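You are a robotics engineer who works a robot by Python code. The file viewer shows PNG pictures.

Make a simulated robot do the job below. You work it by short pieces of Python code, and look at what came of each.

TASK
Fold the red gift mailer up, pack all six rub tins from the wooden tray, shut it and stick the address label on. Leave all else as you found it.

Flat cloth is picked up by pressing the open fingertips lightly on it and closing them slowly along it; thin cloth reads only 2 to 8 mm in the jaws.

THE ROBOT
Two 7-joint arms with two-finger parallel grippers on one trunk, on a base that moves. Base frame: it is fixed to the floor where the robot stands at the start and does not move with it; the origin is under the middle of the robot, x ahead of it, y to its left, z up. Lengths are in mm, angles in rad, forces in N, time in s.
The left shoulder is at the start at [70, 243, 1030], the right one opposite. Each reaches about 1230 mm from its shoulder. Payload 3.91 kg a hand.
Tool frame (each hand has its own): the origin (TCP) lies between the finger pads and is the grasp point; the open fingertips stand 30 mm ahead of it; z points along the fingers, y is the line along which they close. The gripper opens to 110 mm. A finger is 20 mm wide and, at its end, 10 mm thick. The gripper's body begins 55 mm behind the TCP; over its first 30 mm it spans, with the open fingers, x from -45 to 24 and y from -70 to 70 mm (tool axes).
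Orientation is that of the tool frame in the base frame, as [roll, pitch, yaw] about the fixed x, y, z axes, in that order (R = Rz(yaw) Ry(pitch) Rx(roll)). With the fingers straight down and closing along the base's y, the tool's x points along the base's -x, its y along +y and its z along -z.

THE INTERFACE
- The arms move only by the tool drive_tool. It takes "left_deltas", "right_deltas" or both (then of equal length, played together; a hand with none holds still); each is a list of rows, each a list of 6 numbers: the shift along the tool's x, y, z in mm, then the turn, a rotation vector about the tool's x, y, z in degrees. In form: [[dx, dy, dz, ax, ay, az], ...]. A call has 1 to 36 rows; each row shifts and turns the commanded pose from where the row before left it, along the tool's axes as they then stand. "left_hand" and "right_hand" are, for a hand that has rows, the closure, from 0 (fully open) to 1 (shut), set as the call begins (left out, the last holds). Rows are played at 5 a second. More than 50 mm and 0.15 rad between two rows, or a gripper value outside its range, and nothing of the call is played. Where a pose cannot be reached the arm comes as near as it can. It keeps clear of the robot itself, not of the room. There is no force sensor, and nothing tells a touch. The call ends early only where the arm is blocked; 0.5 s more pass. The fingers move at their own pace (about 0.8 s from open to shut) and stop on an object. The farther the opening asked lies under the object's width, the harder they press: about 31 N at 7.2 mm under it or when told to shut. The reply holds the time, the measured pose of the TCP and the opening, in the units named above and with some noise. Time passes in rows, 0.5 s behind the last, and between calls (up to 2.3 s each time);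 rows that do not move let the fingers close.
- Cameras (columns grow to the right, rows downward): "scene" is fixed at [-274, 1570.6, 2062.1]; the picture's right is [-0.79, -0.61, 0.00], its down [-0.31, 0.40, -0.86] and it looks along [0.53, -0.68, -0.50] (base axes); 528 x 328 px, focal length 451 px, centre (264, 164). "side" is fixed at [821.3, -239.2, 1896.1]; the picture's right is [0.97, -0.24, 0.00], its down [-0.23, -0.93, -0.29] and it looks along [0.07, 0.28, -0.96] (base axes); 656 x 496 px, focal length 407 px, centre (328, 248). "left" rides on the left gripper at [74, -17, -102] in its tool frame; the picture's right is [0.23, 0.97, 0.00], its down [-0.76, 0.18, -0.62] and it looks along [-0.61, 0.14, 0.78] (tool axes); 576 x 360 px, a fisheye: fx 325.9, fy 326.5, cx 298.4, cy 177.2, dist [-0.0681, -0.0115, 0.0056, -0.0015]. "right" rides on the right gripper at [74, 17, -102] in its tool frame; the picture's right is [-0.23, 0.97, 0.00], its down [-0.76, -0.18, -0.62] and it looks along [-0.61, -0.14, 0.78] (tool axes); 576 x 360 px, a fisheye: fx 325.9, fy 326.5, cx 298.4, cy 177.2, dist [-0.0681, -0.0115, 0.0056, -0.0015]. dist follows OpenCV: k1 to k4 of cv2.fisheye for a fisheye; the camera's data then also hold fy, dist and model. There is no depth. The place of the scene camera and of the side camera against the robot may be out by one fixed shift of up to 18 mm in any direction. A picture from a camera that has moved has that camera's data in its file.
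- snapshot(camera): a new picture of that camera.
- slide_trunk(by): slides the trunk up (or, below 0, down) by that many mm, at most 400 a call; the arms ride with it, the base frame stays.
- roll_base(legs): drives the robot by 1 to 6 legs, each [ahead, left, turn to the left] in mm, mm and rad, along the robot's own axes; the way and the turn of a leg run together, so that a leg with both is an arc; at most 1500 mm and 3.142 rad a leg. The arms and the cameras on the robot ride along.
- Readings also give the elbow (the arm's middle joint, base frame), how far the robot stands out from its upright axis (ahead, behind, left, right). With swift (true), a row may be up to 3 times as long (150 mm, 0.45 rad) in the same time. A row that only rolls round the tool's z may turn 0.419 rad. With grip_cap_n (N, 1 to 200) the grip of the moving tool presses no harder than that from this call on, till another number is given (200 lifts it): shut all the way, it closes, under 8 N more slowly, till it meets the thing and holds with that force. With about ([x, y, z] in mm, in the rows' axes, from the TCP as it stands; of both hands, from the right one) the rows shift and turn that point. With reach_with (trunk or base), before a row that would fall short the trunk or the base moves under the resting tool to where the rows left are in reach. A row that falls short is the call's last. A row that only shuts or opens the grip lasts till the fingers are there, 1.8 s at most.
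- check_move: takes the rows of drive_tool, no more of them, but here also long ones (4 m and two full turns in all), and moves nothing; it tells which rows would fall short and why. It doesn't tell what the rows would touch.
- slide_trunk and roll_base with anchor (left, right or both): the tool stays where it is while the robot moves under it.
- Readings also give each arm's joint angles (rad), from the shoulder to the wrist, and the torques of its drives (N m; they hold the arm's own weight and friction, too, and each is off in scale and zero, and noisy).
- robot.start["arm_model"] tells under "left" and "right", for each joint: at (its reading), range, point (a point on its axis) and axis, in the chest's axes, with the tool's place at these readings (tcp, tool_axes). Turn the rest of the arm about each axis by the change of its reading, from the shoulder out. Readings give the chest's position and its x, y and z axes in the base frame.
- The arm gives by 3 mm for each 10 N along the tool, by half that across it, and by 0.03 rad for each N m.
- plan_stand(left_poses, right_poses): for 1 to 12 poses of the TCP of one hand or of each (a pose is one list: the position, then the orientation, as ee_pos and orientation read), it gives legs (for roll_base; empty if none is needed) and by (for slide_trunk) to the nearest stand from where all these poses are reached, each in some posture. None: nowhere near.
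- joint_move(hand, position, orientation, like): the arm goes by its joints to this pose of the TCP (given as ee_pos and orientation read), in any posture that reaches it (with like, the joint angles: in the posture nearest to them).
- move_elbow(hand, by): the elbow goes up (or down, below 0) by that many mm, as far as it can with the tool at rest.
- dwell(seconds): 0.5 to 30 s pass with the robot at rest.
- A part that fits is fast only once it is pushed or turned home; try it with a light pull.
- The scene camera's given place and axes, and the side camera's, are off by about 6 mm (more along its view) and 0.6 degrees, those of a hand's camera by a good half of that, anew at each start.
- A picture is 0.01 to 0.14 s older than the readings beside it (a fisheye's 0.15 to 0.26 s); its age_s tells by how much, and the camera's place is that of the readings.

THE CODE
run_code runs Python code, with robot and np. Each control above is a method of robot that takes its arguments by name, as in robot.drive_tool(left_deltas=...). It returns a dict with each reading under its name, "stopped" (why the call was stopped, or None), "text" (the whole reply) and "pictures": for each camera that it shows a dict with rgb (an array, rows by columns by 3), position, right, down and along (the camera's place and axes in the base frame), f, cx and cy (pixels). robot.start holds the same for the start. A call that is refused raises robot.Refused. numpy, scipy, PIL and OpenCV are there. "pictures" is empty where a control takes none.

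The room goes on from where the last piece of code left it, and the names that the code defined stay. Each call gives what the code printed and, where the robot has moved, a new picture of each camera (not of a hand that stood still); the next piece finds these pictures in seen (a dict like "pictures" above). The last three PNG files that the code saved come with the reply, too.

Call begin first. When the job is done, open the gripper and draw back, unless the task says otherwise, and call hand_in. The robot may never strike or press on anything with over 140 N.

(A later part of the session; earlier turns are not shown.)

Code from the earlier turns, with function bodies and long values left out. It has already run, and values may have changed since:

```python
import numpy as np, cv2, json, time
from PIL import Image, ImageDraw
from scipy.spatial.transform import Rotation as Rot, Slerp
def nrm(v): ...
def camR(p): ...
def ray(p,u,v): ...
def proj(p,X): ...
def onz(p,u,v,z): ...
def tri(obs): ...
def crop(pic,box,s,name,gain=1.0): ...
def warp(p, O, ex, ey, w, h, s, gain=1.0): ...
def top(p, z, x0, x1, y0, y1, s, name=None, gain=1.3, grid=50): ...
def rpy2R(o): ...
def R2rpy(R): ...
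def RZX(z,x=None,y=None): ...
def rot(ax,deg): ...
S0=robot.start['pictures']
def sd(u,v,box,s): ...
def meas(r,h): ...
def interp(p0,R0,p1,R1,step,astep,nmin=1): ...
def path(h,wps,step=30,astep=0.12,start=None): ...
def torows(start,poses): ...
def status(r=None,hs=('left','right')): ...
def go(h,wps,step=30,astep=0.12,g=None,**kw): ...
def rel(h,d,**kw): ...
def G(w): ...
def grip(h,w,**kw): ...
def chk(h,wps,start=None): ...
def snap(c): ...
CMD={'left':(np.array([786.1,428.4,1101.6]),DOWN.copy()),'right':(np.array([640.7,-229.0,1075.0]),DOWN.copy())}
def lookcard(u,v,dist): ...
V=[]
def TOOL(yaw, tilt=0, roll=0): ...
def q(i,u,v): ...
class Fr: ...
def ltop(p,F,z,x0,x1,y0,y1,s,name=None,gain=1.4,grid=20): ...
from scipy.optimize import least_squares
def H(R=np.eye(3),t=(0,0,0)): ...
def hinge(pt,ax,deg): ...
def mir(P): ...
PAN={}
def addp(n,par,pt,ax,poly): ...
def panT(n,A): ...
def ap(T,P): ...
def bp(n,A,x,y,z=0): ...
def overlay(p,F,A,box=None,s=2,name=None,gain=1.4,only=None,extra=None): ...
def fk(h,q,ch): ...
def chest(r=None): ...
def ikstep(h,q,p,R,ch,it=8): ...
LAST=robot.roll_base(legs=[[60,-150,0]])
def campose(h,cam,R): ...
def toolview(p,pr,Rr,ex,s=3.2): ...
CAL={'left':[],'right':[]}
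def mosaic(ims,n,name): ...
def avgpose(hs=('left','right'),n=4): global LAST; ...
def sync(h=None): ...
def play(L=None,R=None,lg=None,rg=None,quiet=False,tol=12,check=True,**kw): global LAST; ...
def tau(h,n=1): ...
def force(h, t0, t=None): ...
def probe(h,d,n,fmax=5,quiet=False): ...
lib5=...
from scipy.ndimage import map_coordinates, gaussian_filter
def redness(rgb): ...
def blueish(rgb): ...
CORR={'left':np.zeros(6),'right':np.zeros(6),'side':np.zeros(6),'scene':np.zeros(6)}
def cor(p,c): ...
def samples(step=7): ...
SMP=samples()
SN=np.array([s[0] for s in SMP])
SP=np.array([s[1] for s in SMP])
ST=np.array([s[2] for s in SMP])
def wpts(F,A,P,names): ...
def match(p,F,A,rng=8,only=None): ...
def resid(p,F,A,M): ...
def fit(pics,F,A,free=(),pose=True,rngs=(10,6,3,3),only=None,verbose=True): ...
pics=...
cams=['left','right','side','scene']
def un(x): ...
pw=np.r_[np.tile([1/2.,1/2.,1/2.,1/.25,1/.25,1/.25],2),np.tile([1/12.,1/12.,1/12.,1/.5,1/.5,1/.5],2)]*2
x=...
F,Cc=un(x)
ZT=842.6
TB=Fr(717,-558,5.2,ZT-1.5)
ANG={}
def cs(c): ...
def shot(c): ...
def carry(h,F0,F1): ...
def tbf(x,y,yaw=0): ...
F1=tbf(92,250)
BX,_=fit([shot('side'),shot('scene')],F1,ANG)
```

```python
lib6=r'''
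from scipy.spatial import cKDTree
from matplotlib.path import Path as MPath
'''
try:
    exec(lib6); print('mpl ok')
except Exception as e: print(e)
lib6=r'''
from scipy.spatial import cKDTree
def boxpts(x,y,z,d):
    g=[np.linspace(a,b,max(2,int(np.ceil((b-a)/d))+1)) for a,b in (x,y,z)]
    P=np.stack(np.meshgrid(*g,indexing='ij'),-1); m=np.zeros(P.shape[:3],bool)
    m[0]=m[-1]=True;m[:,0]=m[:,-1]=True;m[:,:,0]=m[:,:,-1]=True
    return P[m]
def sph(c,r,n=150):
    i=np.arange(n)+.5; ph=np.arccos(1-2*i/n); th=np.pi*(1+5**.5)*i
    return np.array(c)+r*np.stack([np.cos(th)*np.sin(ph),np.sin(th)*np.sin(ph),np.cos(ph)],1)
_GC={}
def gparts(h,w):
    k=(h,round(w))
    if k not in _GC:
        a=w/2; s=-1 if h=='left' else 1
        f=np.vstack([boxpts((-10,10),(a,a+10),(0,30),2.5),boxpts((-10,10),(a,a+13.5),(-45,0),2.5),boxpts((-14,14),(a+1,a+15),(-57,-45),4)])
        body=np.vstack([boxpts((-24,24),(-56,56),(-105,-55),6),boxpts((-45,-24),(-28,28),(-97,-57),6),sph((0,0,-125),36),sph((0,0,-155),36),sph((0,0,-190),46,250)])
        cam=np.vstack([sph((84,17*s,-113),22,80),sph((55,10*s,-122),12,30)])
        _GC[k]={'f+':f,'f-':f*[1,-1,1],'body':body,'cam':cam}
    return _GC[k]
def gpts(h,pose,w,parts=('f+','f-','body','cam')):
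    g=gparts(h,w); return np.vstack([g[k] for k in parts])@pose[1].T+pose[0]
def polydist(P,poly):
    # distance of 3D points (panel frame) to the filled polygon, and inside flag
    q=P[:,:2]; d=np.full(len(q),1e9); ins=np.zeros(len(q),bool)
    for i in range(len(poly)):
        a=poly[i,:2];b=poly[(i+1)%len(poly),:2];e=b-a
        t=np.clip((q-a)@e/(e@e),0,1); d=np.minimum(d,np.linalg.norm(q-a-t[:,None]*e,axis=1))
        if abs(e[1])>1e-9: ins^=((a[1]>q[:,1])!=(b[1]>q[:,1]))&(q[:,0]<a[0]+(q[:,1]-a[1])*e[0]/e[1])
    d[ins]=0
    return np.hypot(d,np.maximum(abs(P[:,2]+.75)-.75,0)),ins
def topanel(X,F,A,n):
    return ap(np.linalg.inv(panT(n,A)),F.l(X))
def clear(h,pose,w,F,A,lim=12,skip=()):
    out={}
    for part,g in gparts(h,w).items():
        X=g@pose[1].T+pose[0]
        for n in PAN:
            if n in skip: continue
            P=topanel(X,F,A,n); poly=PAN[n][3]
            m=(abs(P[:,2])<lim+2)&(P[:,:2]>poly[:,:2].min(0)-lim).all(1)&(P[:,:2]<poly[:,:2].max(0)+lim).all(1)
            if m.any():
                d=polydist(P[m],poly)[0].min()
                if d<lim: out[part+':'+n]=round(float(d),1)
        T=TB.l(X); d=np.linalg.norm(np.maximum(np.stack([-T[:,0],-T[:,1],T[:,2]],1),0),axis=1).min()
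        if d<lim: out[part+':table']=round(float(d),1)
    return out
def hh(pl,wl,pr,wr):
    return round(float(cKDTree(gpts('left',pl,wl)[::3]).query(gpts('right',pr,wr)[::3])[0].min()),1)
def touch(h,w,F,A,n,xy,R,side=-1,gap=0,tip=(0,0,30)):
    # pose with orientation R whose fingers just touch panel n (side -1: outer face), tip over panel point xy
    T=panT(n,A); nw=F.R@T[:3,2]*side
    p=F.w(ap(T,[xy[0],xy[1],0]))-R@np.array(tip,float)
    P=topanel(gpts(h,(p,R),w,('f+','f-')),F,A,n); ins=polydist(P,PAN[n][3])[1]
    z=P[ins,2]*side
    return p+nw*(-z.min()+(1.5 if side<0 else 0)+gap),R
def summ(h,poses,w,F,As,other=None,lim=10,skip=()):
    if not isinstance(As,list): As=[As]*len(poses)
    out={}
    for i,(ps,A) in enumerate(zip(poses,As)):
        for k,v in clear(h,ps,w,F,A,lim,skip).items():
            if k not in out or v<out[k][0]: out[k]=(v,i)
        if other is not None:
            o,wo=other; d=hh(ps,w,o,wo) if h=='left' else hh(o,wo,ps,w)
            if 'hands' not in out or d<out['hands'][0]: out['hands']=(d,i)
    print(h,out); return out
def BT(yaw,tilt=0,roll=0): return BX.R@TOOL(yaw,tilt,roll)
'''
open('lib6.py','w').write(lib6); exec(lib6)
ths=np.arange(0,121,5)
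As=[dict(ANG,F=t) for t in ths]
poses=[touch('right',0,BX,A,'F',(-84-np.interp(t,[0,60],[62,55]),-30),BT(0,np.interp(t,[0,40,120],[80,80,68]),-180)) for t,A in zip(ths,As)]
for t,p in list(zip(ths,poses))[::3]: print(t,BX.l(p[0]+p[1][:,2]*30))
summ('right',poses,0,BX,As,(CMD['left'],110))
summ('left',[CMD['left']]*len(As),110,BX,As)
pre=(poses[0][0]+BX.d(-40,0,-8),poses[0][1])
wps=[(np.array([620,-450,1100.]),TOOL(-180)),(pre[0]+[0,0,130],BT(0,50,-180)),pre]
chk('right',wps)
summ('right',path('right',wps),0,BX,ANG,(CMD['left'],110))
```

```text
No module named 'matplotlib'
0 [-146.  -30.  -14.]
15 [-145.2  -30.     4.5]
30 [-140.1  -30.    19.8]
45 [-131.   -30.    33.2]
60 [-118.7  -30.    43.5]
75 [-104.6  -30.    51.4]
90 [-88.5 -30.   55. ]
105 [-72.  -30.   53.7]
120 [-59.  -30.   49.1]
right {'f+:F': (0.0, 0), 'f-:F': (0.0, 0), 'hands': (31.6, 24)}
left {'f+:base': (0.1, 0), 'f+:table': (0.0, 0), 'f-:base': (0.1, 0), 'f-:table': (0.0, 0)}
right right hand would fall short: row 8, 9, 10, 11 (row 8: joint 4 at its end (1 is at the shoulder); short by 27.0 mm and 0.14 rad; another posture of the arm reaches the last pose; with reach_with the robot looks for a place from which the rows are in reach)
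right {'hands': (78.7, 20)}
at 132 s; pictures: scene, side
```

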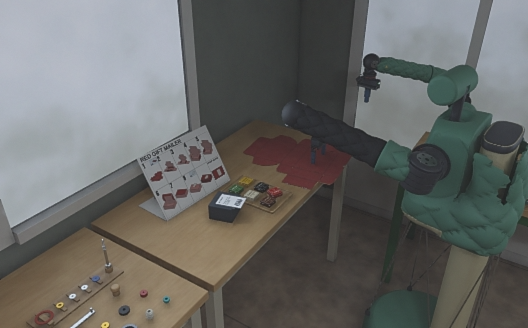

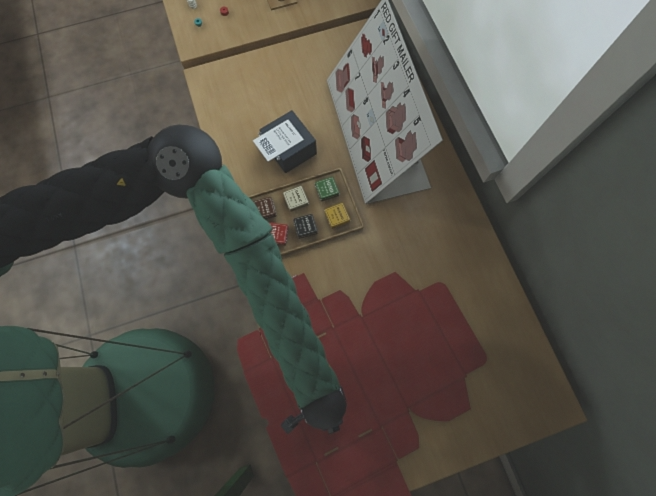

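```python
def sim(h,poses,every=4):
    q=np.array(LAST[h+'_joint angles']); ch=chest(); out=[]
    for i,(p,R) in enumerate(poses):
        q,e,a,pts=ikstep(h,q,p,R,ch); out.append(q)
        if i%every==0 or i==len(poses)-1: print(i,np.round(q,2).tolist(),round(e),round(a),'elb',pts[3].round(),'wr',pts[5].round())
    return np.array(out)
wps=[(np.array([660,-500,1020.]),TOOL(-170)),(pre[0]+[15,-40,45],BT(0,40,-180)),pre]
chk('right',wps)
summ('right',path('right',wps),0,BX,ANG,(CMD['left'],110))
sim('right',path('right',wps)+poses);
```

```text
right right hand would fall short: row 9, 10, 11 (row 9: joint 4 at its end (1 is at the shoulder); short by 21.0 mm and 0.227 rad; another posture of the arm reaches the last pose; with reach_with the robot looks for a place from which the rows are in reach)
right {'hands': (94.2, 15)}
0 [1.68, 1.24, -1.4, 2.09, -1.4, 1.8, -0.59] 0 0 elb [ 336. -901. 1211.] wr [ 678. -555. 1329.]
4 [1.64, 1.24, -1.44, 2.14, -1.45, 1.73, -0.08] 0 0 elb [ 339. -900. 1202.] wr [ 671. -535. 1286.]
8 [1.6, 1.23, -1.48, 2.18, -1.5, 1.67, 0.43] 0 0 elb [ 346. -897. 1192.] wr [ 665. -515. 1243.]
12 [1.53, 1.23, -1.52, 2.26, -1.65, 1.53, 0.85] 0 0 elb [ 345. -898. 1176.] wr [ 634. -490. 1188.]
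16 [1.36, 1.25, -1.61, 2.45, -2.25, 1.23, 1.12] 0 0 elb [ 330. -902. 1137.] wr [ 536. -449. 1080.]
20 [0.97, 1.22, -1.45, 2.5, -2.85, 1.13, 1.3] 16 6 elb [ 314. -894. 1060.] wr [ 480. -426.  996.]
24 [0.97, 1.23, -1.43, 2.5, -2.86, 0.98, 1.26] 71 29 elb [ 311. -897. 1066.] wr [ 488. -433. 1004.]
28 [0.99, 1.18, -1.4, 2.44, -2.86, 0.98, 1.26] 60 26 elb [ 333. -886. 1058.] wr [ 520. -424. 1010.]
32 [1.01, 1.18, -1.38, 2.45, -2.86, 1.0, 1.26] 57 24 elb [ 338. -885. 1059.] wr [ 521. -420. 1025.]
36 [1.01, 1.15, -1.36, 2.45, -2.86, 1.03, 1.27] 50 21 elb [ 348. -879. 1056.] wr [ 527. -412. 1034.]
40 [1.02, 1.12, -1.34, 2.43, -2.86, 1.06, 1.27] 40 17 elb [ 361. -872. 1050.] wr [ 539. -404. 1037.]
44 [1.02, 1.09, -1.34, 2.39, -2.86, 1.08, 1.26] 33 14 elb [ 376. -862. 1042.] wr [ 556. -395. 1035.]
48 [1.02, 1.05, -1.33, 2.35, -2.86, 1.09, 1.25] 27 11 elb [ 389. -852. 1034.] wr [ 574. -387. 1028.]
49 [1.02, 1.05, -1.34, 2.34, -2.86, 1.09, 1.25] 25 10 elb [ 391. -850. 1032.] wr [ 577. -385. 1025.]
at 132 s; pictures: scene, side
```

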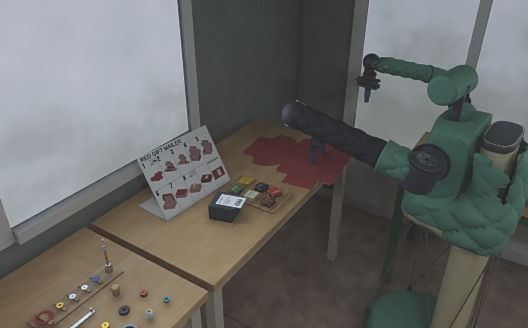

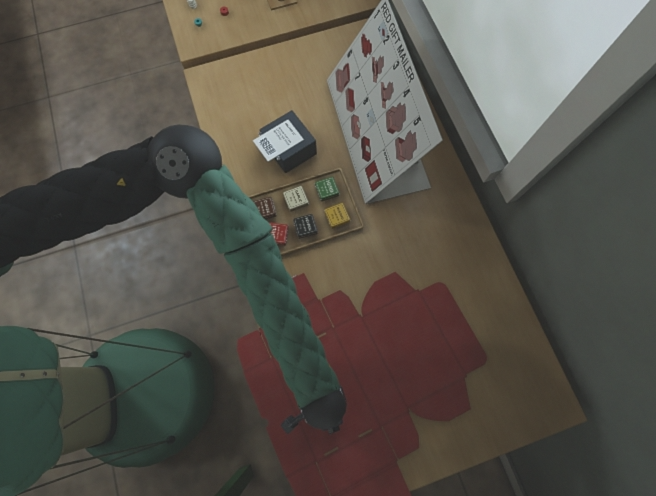

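```python
q0=np.array(LAST['right_joint angles']); print(q0)
like=q0.copy(); like[4]+=np.pi; like[5]*=-1; like[6]+=np.pi
p=np.array([680,-580,1130.]); R=TOOL(60,25)
qq,e,a,pts=ikstep('right',like-[0,0,0,0,0,0,2.5],p,R,chest(),40); print(np.round(qq,2).tolist(),e,a)
try:
    LAST=robot.joint_move(hand='right',position=p.tolist(),orientation=R2rpy(R).tolist(),like=qq.tolist()); print(LAST['text'][-300:]); sync('right'); status()
except robot.Refused as e: print(e)
```

```text
[ 1.7  1.3 -1.4  2.1 -1.4  1.8 -0.7]
[1.58, 1.43, -1.34, 2.11, 1.85, -1.37, -0.36] 0.014564950243652106 0.004242422325118177
, -0.12]
right_elbow: [231.7, -927.1, 1189.6]
trunk travel left (down, up): [-632.0, 308.0]
robot x, y, heading: [58.7, -148.7, -0.004]
stands out: [789.0, 270.0, 364.0, 866.0]
chest position: [70.4, -156.5, 1186.8]
chest axes: [[1.0, -0.0008, -0.0078], [0.0009, 1.0, 0.0043], [0.0078, -0.0043, 1.0]]
left p [ 796.9 -300.1  872.2] err [ 1.  -0.3  2. ] aerr [ 0.1 -0.3  0. ] w 109.6 z [0.01, 0.0, -1.0] q [1.8, 0.14, -2.09, 1.62, 1.79, -1.08, 1.46] elb [664.0, 132.0, 1295.0]
right p [ 680.  -579.8 1130.6] err [0. 0. 0.] aerr [ 0. -0.  0.] w 0.2 z [0.22, 0.37, -0.91] q [1.45, 1.44, -1.19, 2.13, 1.84, -1.38, -0.35] elb [232.0, -927.0, 1190.0]
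at 141 s; pictures: scene, right, side
```

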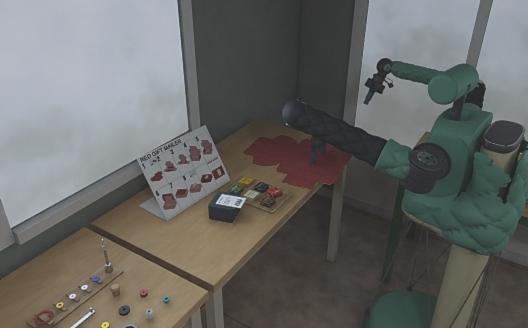

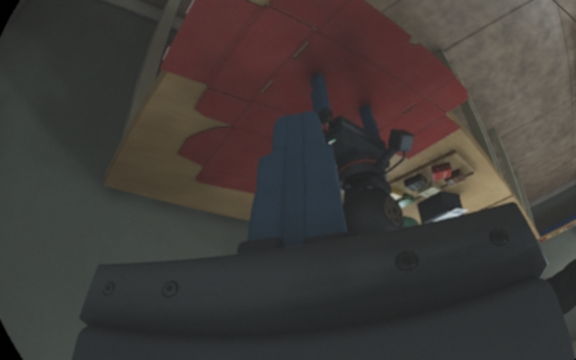

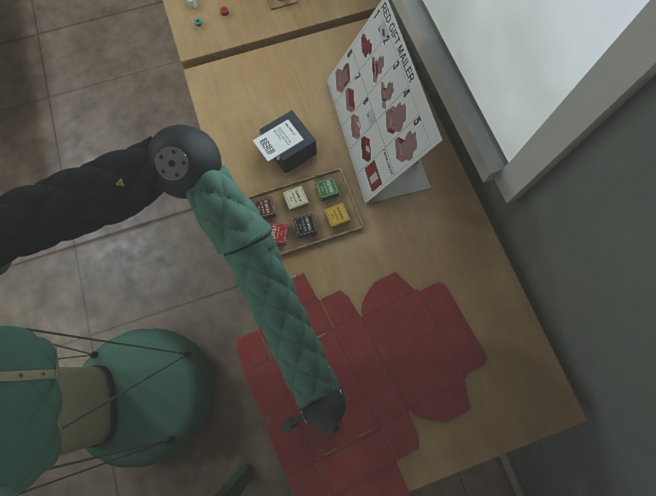

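```python
poses=[touch('right',0,BX,A,'F',(-84-np.interp(t,[0,60],[58,55]),-30),BT(0,np.interp(t,[0,40,120],[68,72,72]),-180)) for t,A in zip(ths,As)]
summ('right',poses,0,BX,As,(CMD['left'],110))
pre=(poses[0][0]+BX.d(-30,0,-5),poses[0][1])
wps=[(np.array([650,-500,1020.]),TOOL(150,-10)),(pre[0]+[0,-30,50],BT(10,45,-180)),pre]
chk('right',wps)
summ('right',path('right',wps),0,BX,ANG,(CMD['left'],110))
sim('right',path('right',wps)+poses);
```

```text
right {'f+:F': (0.0, 0), 'f-:F': (0.0, 0), 'hands': (32.6, 24)}
right every row is in reach
right {'hands': (94.6, 18)}
0 [1.44, 1.41, -1.2, 2.12, 1.82, -1.42, -0.44] 0 0 elb [ 250. -929. 1182.] wr [ 642. -640. 1297.]
4 [1.43, 1.35, -1.23, 2.15, 1.74, -1.52, -0.81] 0 0 elb [ 281. -920. 1175.] wr [ 649. -595. 1275.]
8 [1.42, 1.29, -1.27, 2.2, 1.61, -1.61, -1.16] 0 0 elb [ 312. -910. 1168.] wr [ 644. -545. 1248.]
12 [1.41, 1.24, -1.32, 2.27, 1.45, -1.66, -1.5] 0 0 elb [ 338. -900. 1159.] wr [ 627. -495. 1216.]
16 [1.33, 1.24, -1.38, 2.4, 1.15, -1.49, -1.72] 0 0 elb [ 334. -901. 1141.] wr [ 572. -461. 1156.]
20 [1.21, 1.26, -1.47, 2.49, 0.75, -1.23, -1.89] 0 0 elb [ 320. -903. 1116.] wr [ 517. -444. 1078.]
24 [1.03, 1.23, -1.55, 2.51, 0.22, -1.02, -1.87] 0 0 elb [ 314. -898. 1074.] wr [ 473. -431.  987.]
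28 [0.85, 1.1, -1.54, 2.42, -0.32, -1.13, -1.59] 0 0 elb [ 340. -864. 1001.] wr [ 469. -390.  906.]
32 [0.87, 1.11, -1.52, 2.45, -0.32, -1.14, -1.59] 0 0 elb [ 339. -868. 1009.] wr [ 467. -391.  927.]
36 [0.88, 1.11, -1.51, 2.46, -0.33, -1.15, -1.6] 0 0 elb [ 343. -868. 1013.] wr [ 472. -390.  938.]
40 [0.92, 1.1, -1.49, 2.45, -0.27, -1.14, -1.62] 0 0 elb [ 353. -865. 1018.] wr [ 486. -387.  954.]
44 [0.95, 1.08, -1.48, 2.43, -0.22, -1.14, -1.63] 0 0 elb [ 365. -860. 1020.] wr [ 505. -383.  964.]
48 [0.97, 1.06, -1.47, 2.39, -0.2, -1.12, -1.64] 0 0 elb [ 378. -853. 1019.] wr [ 527. -378.  965.]
52 [0.98, 1.04, -1.47, 2.35, -0.19, -1.1, -1.65] 0 0 elb [ 387. -846. 1016.] wr [ 544. -374.  960.]
at 141 s; pictures: scene, side
```

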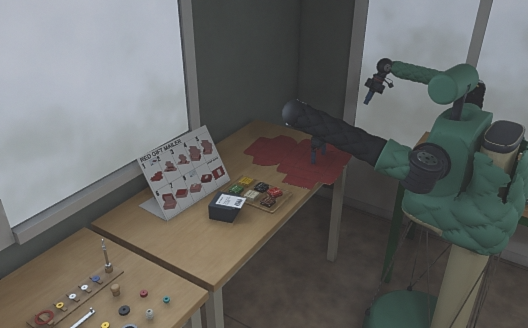

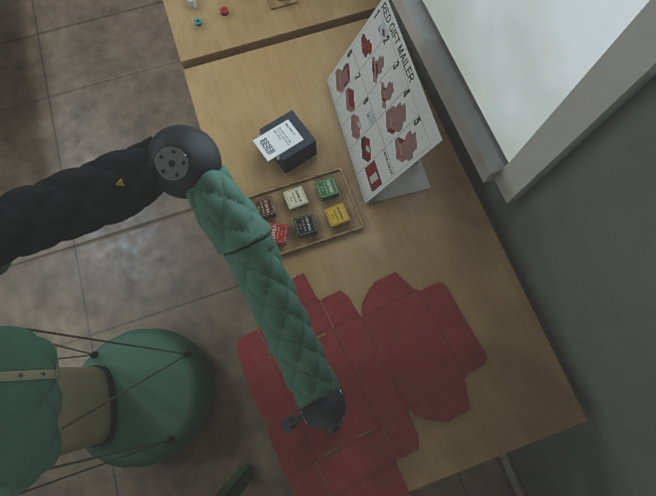

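```python
go('right',wps[:2]); go('right',[pre],step=15)
t0L=tau('left',2); t0R=tau('right',2)
go('right',[(poses[0][0]+[0,0,-4],poses[0][1])],step=10,quiet=True)
play(R=poses[:10])
print(force('left',t0L),force('right',t0R))
A=dict(ANG,F=45)
mosaic([overlay(shot('right'),BX,A,s=1.5),overlay(shot('left'),BX,A,s=1.5)],2,'a.png')
overlay(shot('side'),BX,A,(210,250,520,496),3.5,'b.png');
```

```text
right p [ 608.5 -390.7  879.2] err [-3.2 -1.  -0.4] aerr [0.  0.4 0.5] w 0.2 z [0.65, 0.27, -0.71] q [1.13, 1.27, -1.58, 2.52, 0.43, -1.0, -1.99] elb [306.0, -905.0, 1103.0]
right p [ 609.6 -359.2  830.7] err [-2.1  0.5  1.1] aerr [-0.1  0.4  0.2] w 0.2 z [0.9, 0.2, -0.38] q [0.87, 1.14, -1.62, 2.48, -0.38, -1.16, -1.55] elb [328.0, -870.0, 1014.0]
right p [ 648.3 -352.   883.8] err [-3.  -0.7 -0.1] aerr [0.1 0.7 0.2] w 0.2 z [0.93, 0.2, -0.32] q [0.94, 1.12, -1.56, 2.48, -0.32, -1.16, -1.57] elb [349.0, -868.0, 1030.0]
[ 0.9 -0.7  0.9] [-7.9 -2.2 -3.8]
at 153 s; pictures: scene, right, side, a.png, b.png
```

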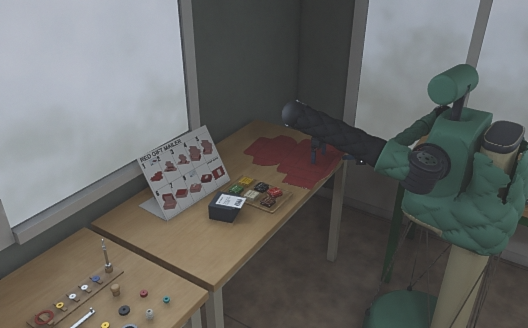

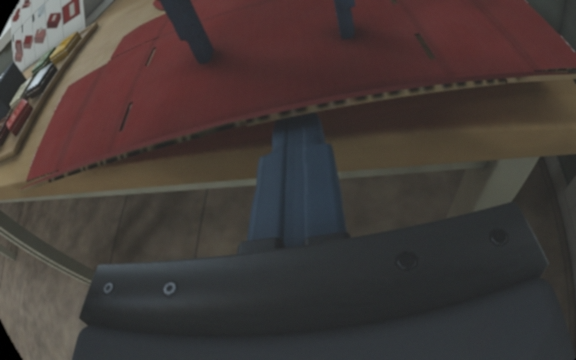

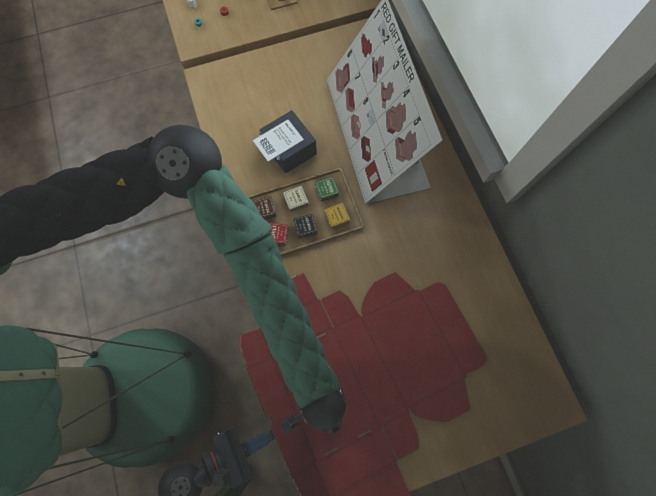

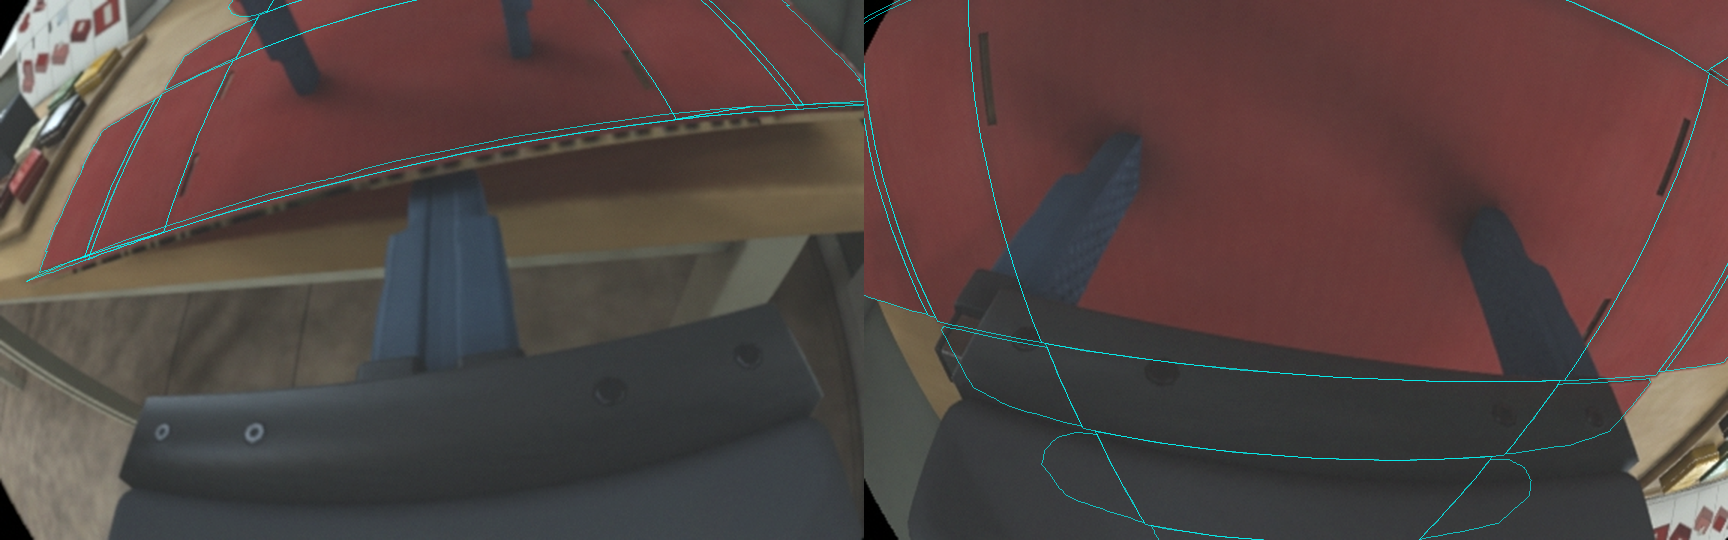

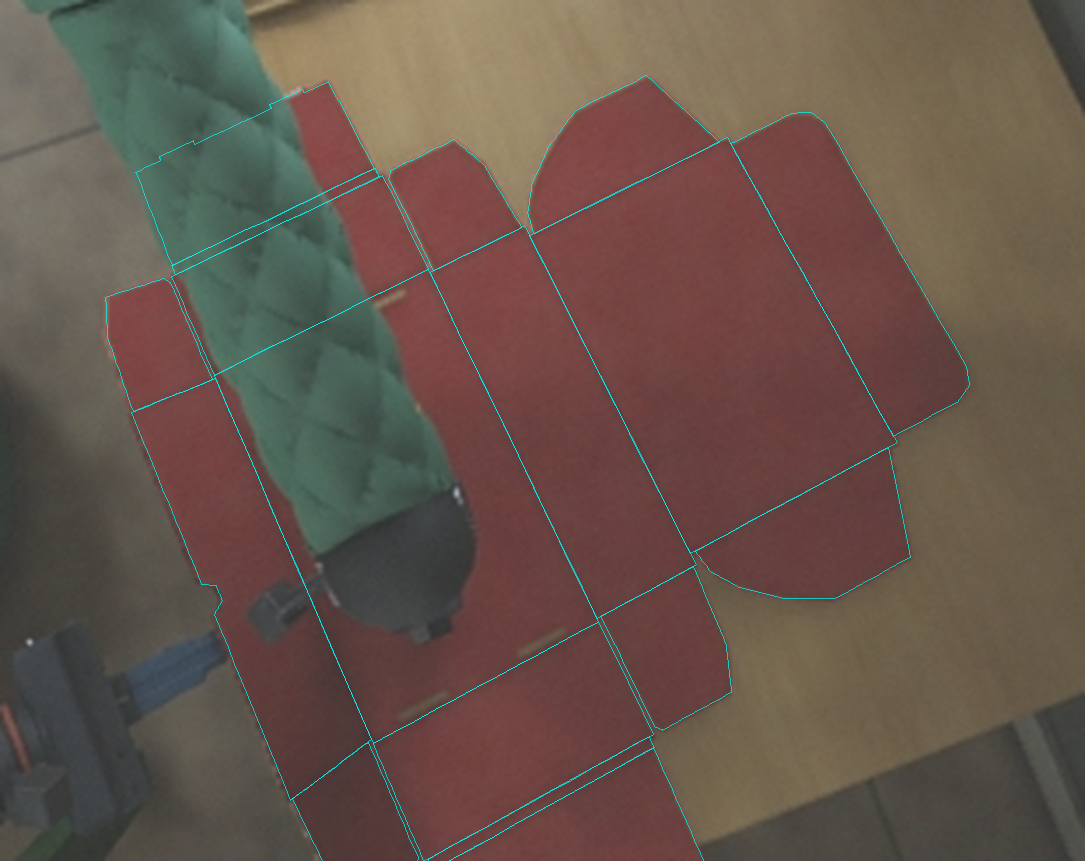

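```python
play(R=poses[10:19])
f1=tau('right',3)
_,A=fit([shot('side'),shot('right')],BX,dict(ANG,F=88),free=['F'],pose=False)
play(R=[poses[17],poses[16]]); f2=tau('right',3); print(force('right',f2,f1))
play(R=poses[15:7:-1])
go('right',[(CMD['right'][0]+BX.d(-30,0,0),None)],step=10)
pr_=shot('right'); ps_=shot('side')
for a0 in (40,50,60,70,80): _,A=fit([ps_,pr_],BX,dict(ANG,F=a0),free=['F'],pose=False,only=['F','eFL','eFR'])
overlay(pr_,BX,A,s=2,name='a.png')
overlay(ps_,BX,A,(210,250,520,496),3.5,'b.png');
```

```text
right p [ 689.4 -342.6  907.8] err [-3.2 -0.2  0.9] aerr [0.1 0.6 0.2] w 0.2 z [0.93, 0.2, -0.32] q [1.0, 1.09, -1.52, 2.43, -0.21, -1.14, -1.62] elb [370.0, -854.0, 1038.0]
fit [ 800.8 -288.6   12.1] {'F': 89.2} n [138, 84] med 0.25
right p [ 679.2 -344.   907.4] err [-2.6  0.8  2.4] aerr [0.1 0.5 0.2] w 0.2 z [0.93, 0.2, -0.32] q [0.99, 1.1, -1.52, 2.45, -0.23, -1.14, -1.61] elb [364.0, -861.0, 1038.0]
[-1.3 -1.5 -2.9]
right p [ 647.3 -352.2  880.6] err [-1.  -0.3  1. ] aerr [0.1 0.4 0.1] w 0.2 z [0.93, 0.2, -0.32] q [0.92, 1.12, -1.55, 2.47, -0.33, -1.15, -1.57] elb [343.0, -864.0, 1028.0]
right p [ 616.1 -359.2  880.1] err [-2.9 -1.   0.5] aerr [0.1 0.4 0.1] w 0.2 z [0.93, 0.2, -0.32] q [0.9, 1.16, -1.58, 2.52, -0.38, -1.18, -1.56] elb [327.0, -875.0, 1033.0]
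fit [ 800.8 -288.6   12.1] {'F': 37.5} n [5, 26] med 0.3
fit [ 800.8 -288.6   12.1] {'F': 55.7} n [32, 13] med 1.01
fit [ 800.8 -288.6   12.1] {'F': 55.8} n [32, 12] med 1.02
fit [ 800.8 -288.6   12.1] {'F': 58.5} n [33, 3] med 0.2
fit [ 800.8 -288.6   12.1] {'F': 74.3} n [7, 7] med 0.39
at 162 s; pictures: scene, right, side, a.png, b.png
```

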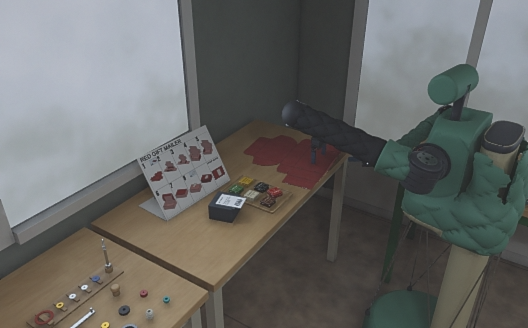

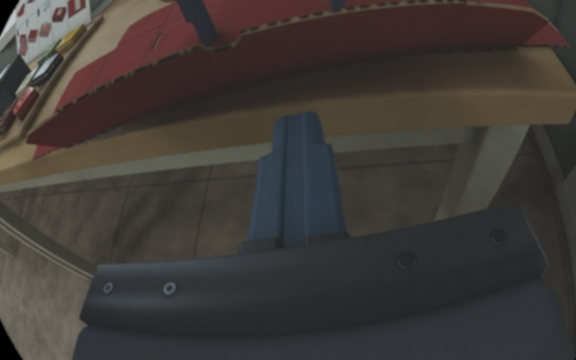

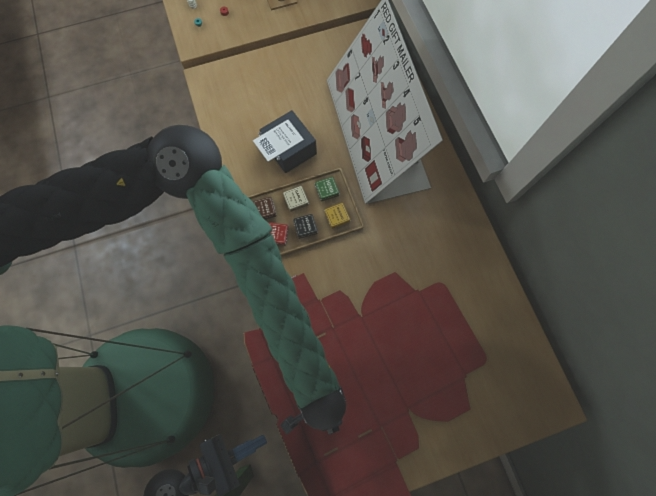

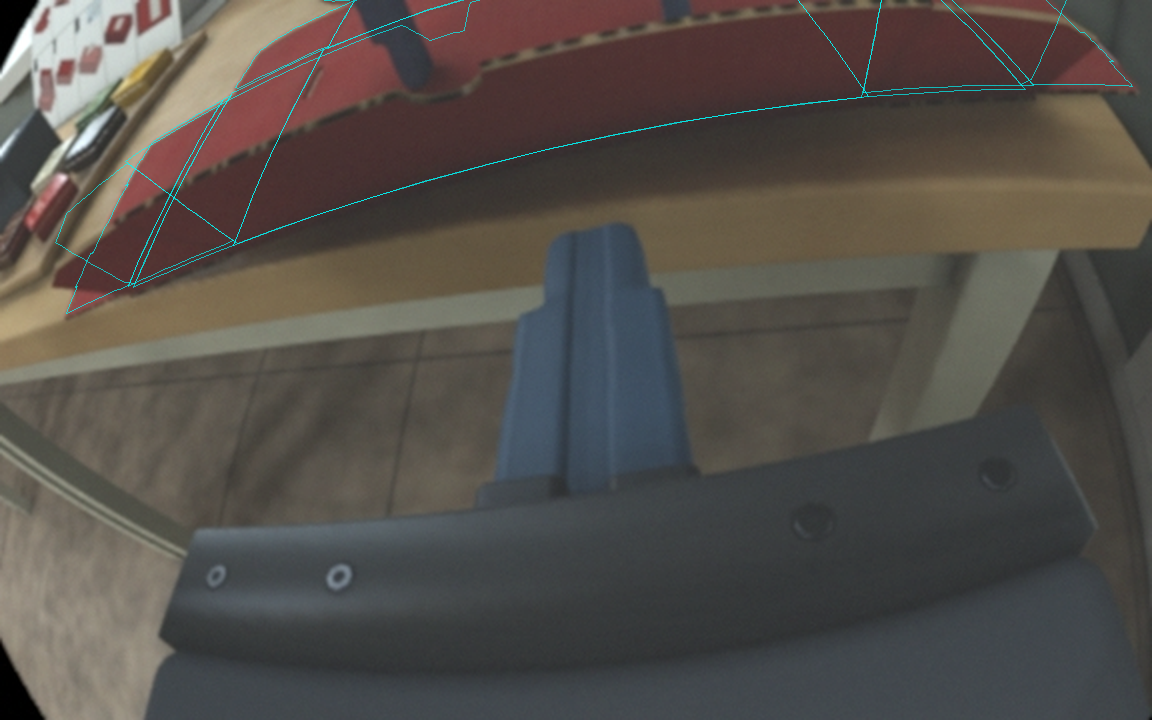

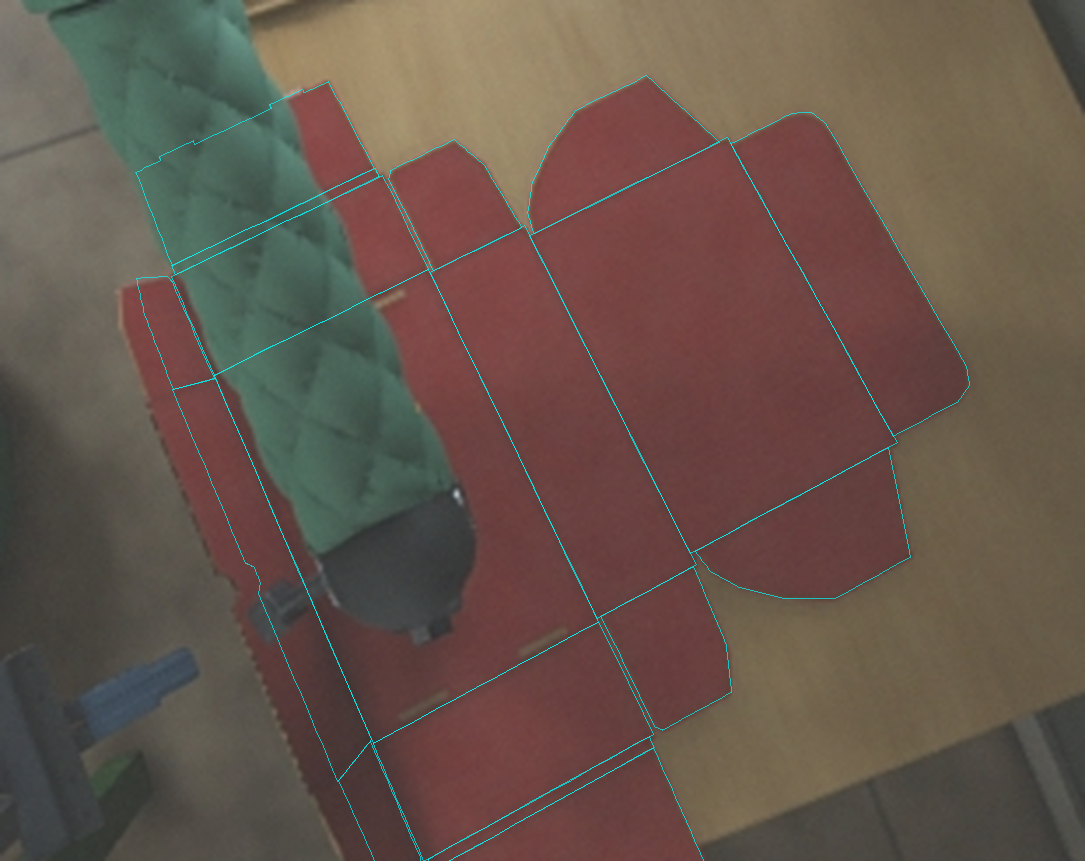

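```python
go('right',[poses[9]],step=10,quiet=True)
play(R=poses[10:25])
pk=shot('right'); pks=shot('side')
play(R=poses[23:13:-1])
pr_=shot('right'); ps_=shot('side')
def scan(pics,F,A,n,vals,box=None,s=2,only=None,gain=1.6):
    p=pics; im=overlay(p,F,A,box,s,only=[],gain=gain); d=ImageDraw.Draw(im,'RGBA'); b=np.array((box or (0,0))[:2])
    cols=[(0,255,255),(255,255,0),(0,255,0),(255,0,255),(255,255,255)]
    for k,v in enumerate(vals):
        B=dict(A); B[n]=v
        for m in only or [n]:
            P=F.w(ap(panT(m,B),PAN[m][3])); P=np.vstack([P,P[:1]])
            Q=np.concatenate([np.linspace(P[i],P[i+1],12) for i in range(len(P)-1)])
            d.line([tuple(x) for x in (proj(p,Q)-b+.5)*s-.5],fill=cols[k%5]+(160,))
        d.text((5,5+12*k),f'{n}={v}',fill=cols[k%5])
    return im
mosaic([scan(pk,BX,ANG,'F',[110,120],s=1.5),scan(pr_,BX,ANG,'F',[70,80,90],s=1.5)],2,'a.png')
mosaic([scan(pks,BX,ANG,'F',[110,120],(230,310,340,496),5),scan(ps_,BX,ANG,'F',[80,90],(230,310,340,496),5)],2,'b.png')
```

```text
right p [ 716.7 -338.1  903. ] err [-4.2 -1.7  1.7] aerr [0.1 0.4 0.1] w 0.2 z [0.93, 0.2, -0.32] q [1.02, 1.05, -1.52, 2.37, -0.19, -1.12, -1.62] elb [387.0, -847.0, 1036.0]
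right p [ 671.  -347.6  902.6] err [-0.6 -0.7  1.7] aerr [0.1 0.4 0.1] w 0.2 z [0.93, 0.2, -0.32] q [0.97, 1.11, -1.53, 2.46, -0.25, -1.15, -1.6] elb [357.0, -860.0, 1034.0]
at 169 s; pictures: scene, right, side, a.png, b.png
```

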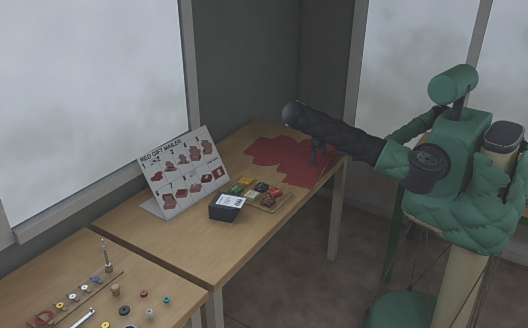

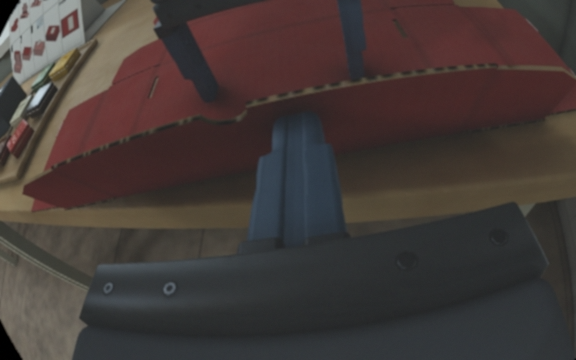

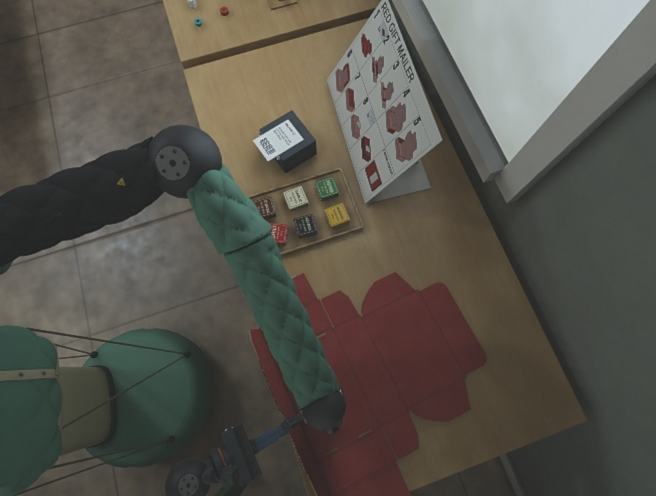

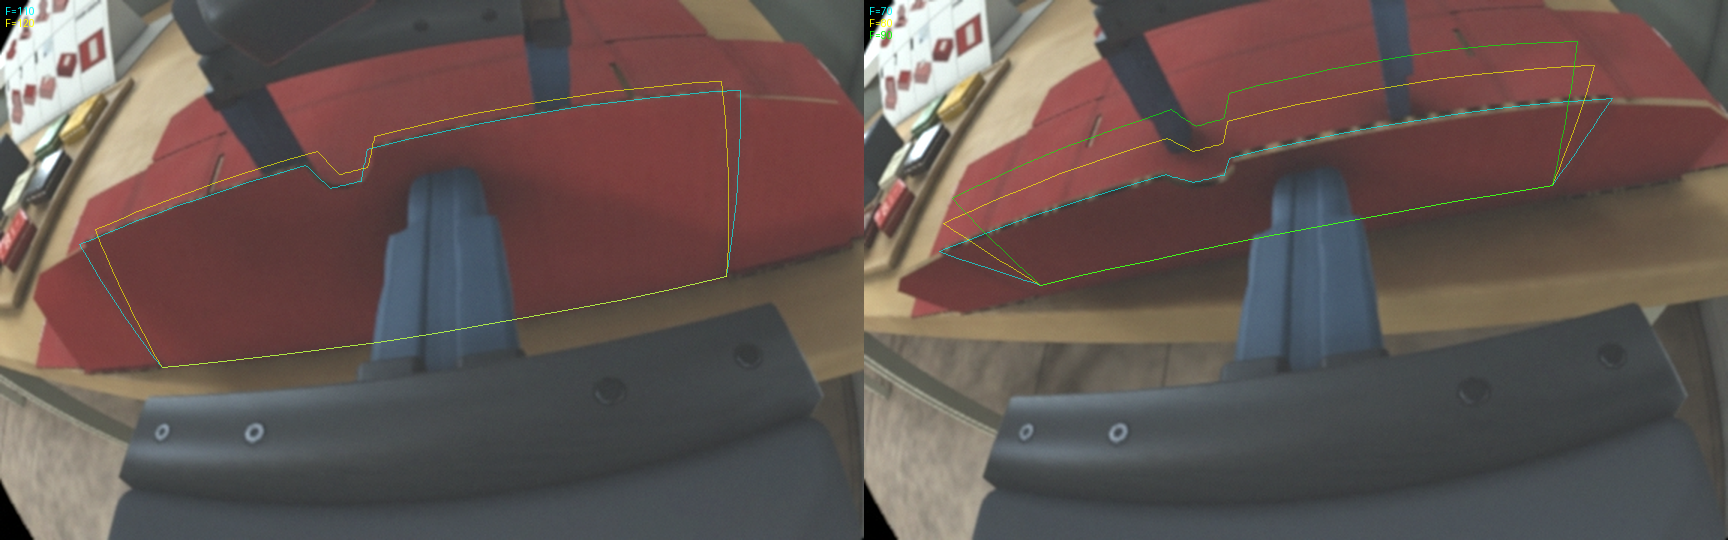

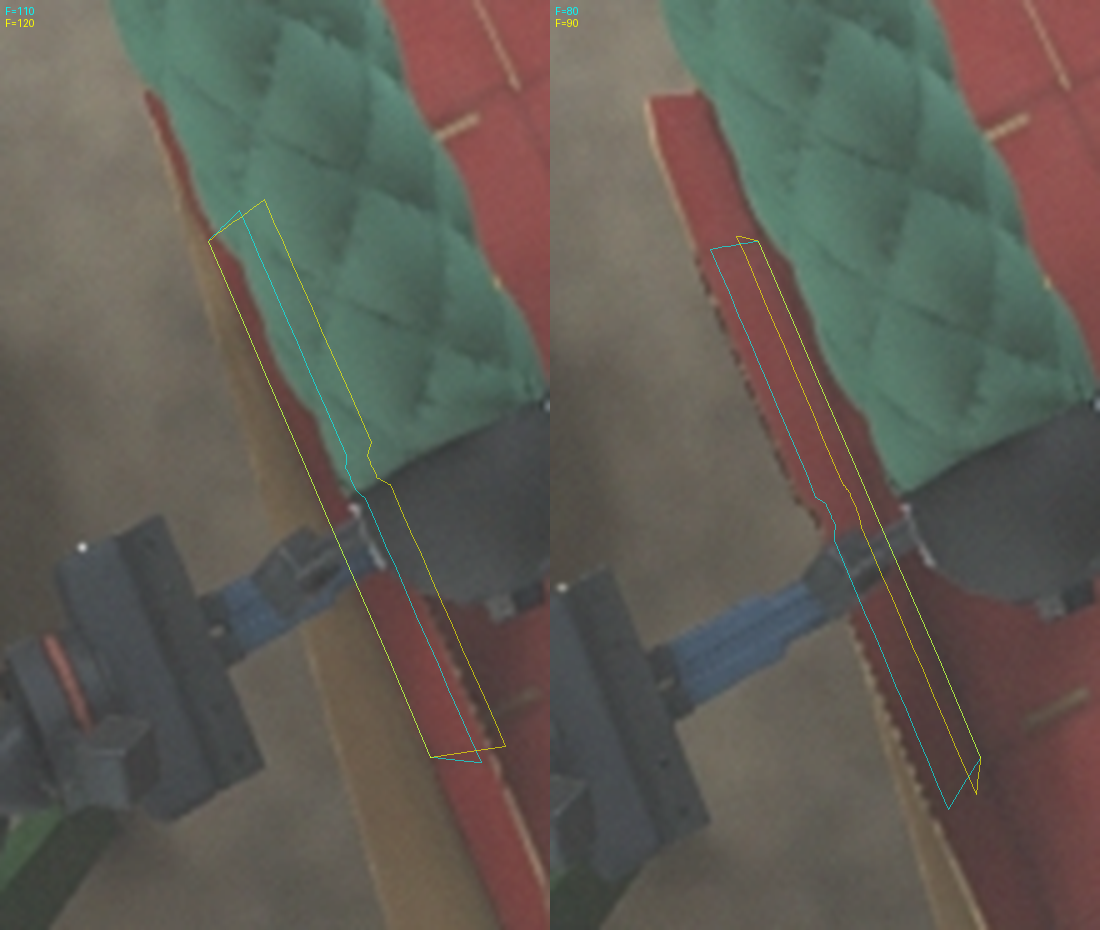

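```python
go('right',[(CMD['right'][0]+BX.d(-30,0,0),None)],step=10)
p1=shot('right'); robot.dwell(seconds=15); p2=shot('right')
mosaic([scan(p1,BX,ANG,'F',[55,60,65,70],s=1.5),scan(p2,BX,ANG,'F',[55,60,65,70],s=1.5)],2,'a.png')
```

```text
right p [ 640.9 -353.3  901.8] err [-1.4 -0.1  0.9] aerr [0.1 0.4 0.1] w 0.2 z [0.93, 0.2, -0.32] q [0.94, 1.14, -1.54, 2.51, -0.29, -1.17, -1.6] elb [342.0, -871.0, 1037.0]
at 185 s; pictures: scene, right, side, a.png
```

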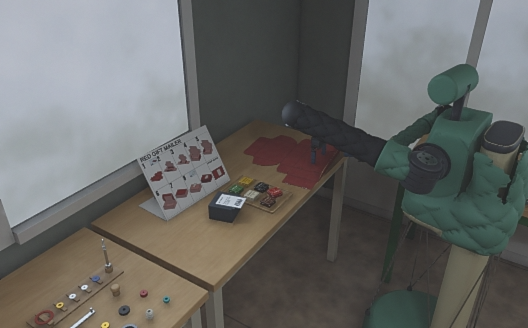

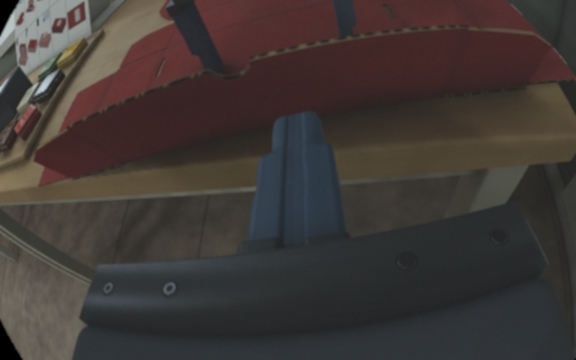

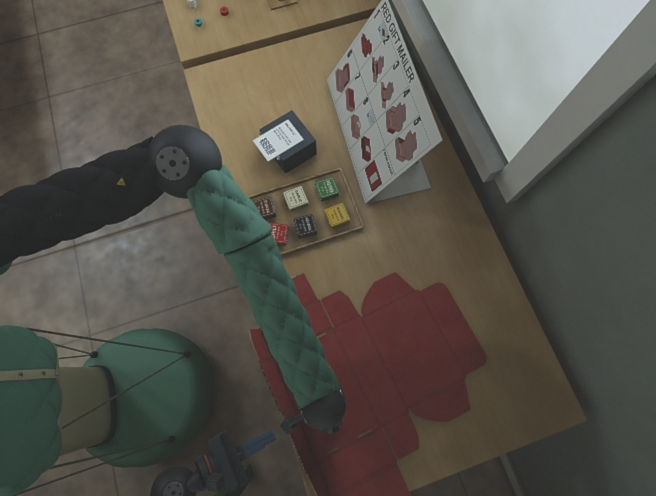

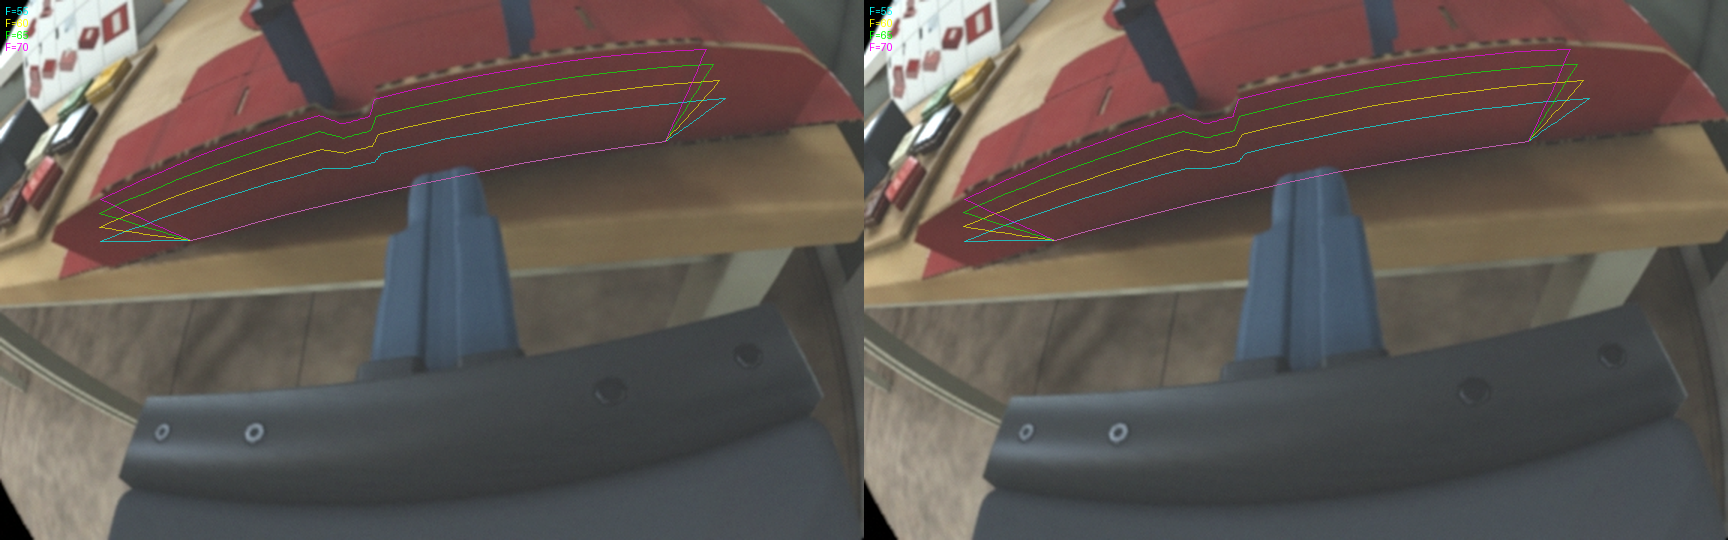

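```python
def fwposes(ths): 
    As=[dict(ANG,F=t) for t in ths]
    return [touch('right',0,BX,A,'F',(-84-55,-30),BT(0,72,-180),gap=-2) for A in As],As
poses,As=fwposes(np.arange(65,151,5))
summ('right',poses,0,BX,As,(CMD['left'],110))
summ('left',[CMD['left']]*len(As),110,BX,As)
go('right',[poses[0]],step=10,quiet=True)
play(R=poses[1:])
pk=shot('right'); pks=shot('side')
play(R=poses[-2::-1])
pr_=shot('right'); ps_=shot('side')
mosaic([scan(pk,BX,ANG,'F',[140,150],s=1.5),scan(pr_,BX,ANG,'F',[80,85,90,95],s=1.5)],2,'a.png')
mosaic([scan(pks,BX,ANG,'F',[140,150],(230,310,340,496),5),scan(ps_,BX,ANG,'F',[80,90],(230,310,340,496),5)],2,'b.png')
```

```text
right {'f+:F': (0.0, 0), 'f-:F': (0.0, 0), 'hands': (24.2, 17)}
left {'f+:base': (0.1, 0), 'f+:table': (0.0, 0), 'f-:base': (0.1, 0), 'f-:table': (0.0, 0), 'f-:F': (0.0, 16), 'f+:F': (8.1, 17)}
right p [ 732.4 -333.   890.9] err [-8.2 -0.8  6.2] aerr [ 0.2 -0.2 -0.1] w 0.2 z [0.93, 0.2, -0.31] q [1.02, 1.03, -1.52, 2.33, -0.21, -1.1, -1.6] elb [395.0, -840.0, 1027.0]
right p [ 666.9 -347.1  899.1] err [-1.8  0.4  0.1] aerr [0.2 0.4 0.2] w 0.2 z [0.93, 0.2, -0.32] q [0.98, 1.11, -1.53, 2.47, -0.26, -1.15, -1.6] elb [358.0, -863.0, 1031.0]
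at 194 s; pictures: scene, right, side, a.png, b.png
```

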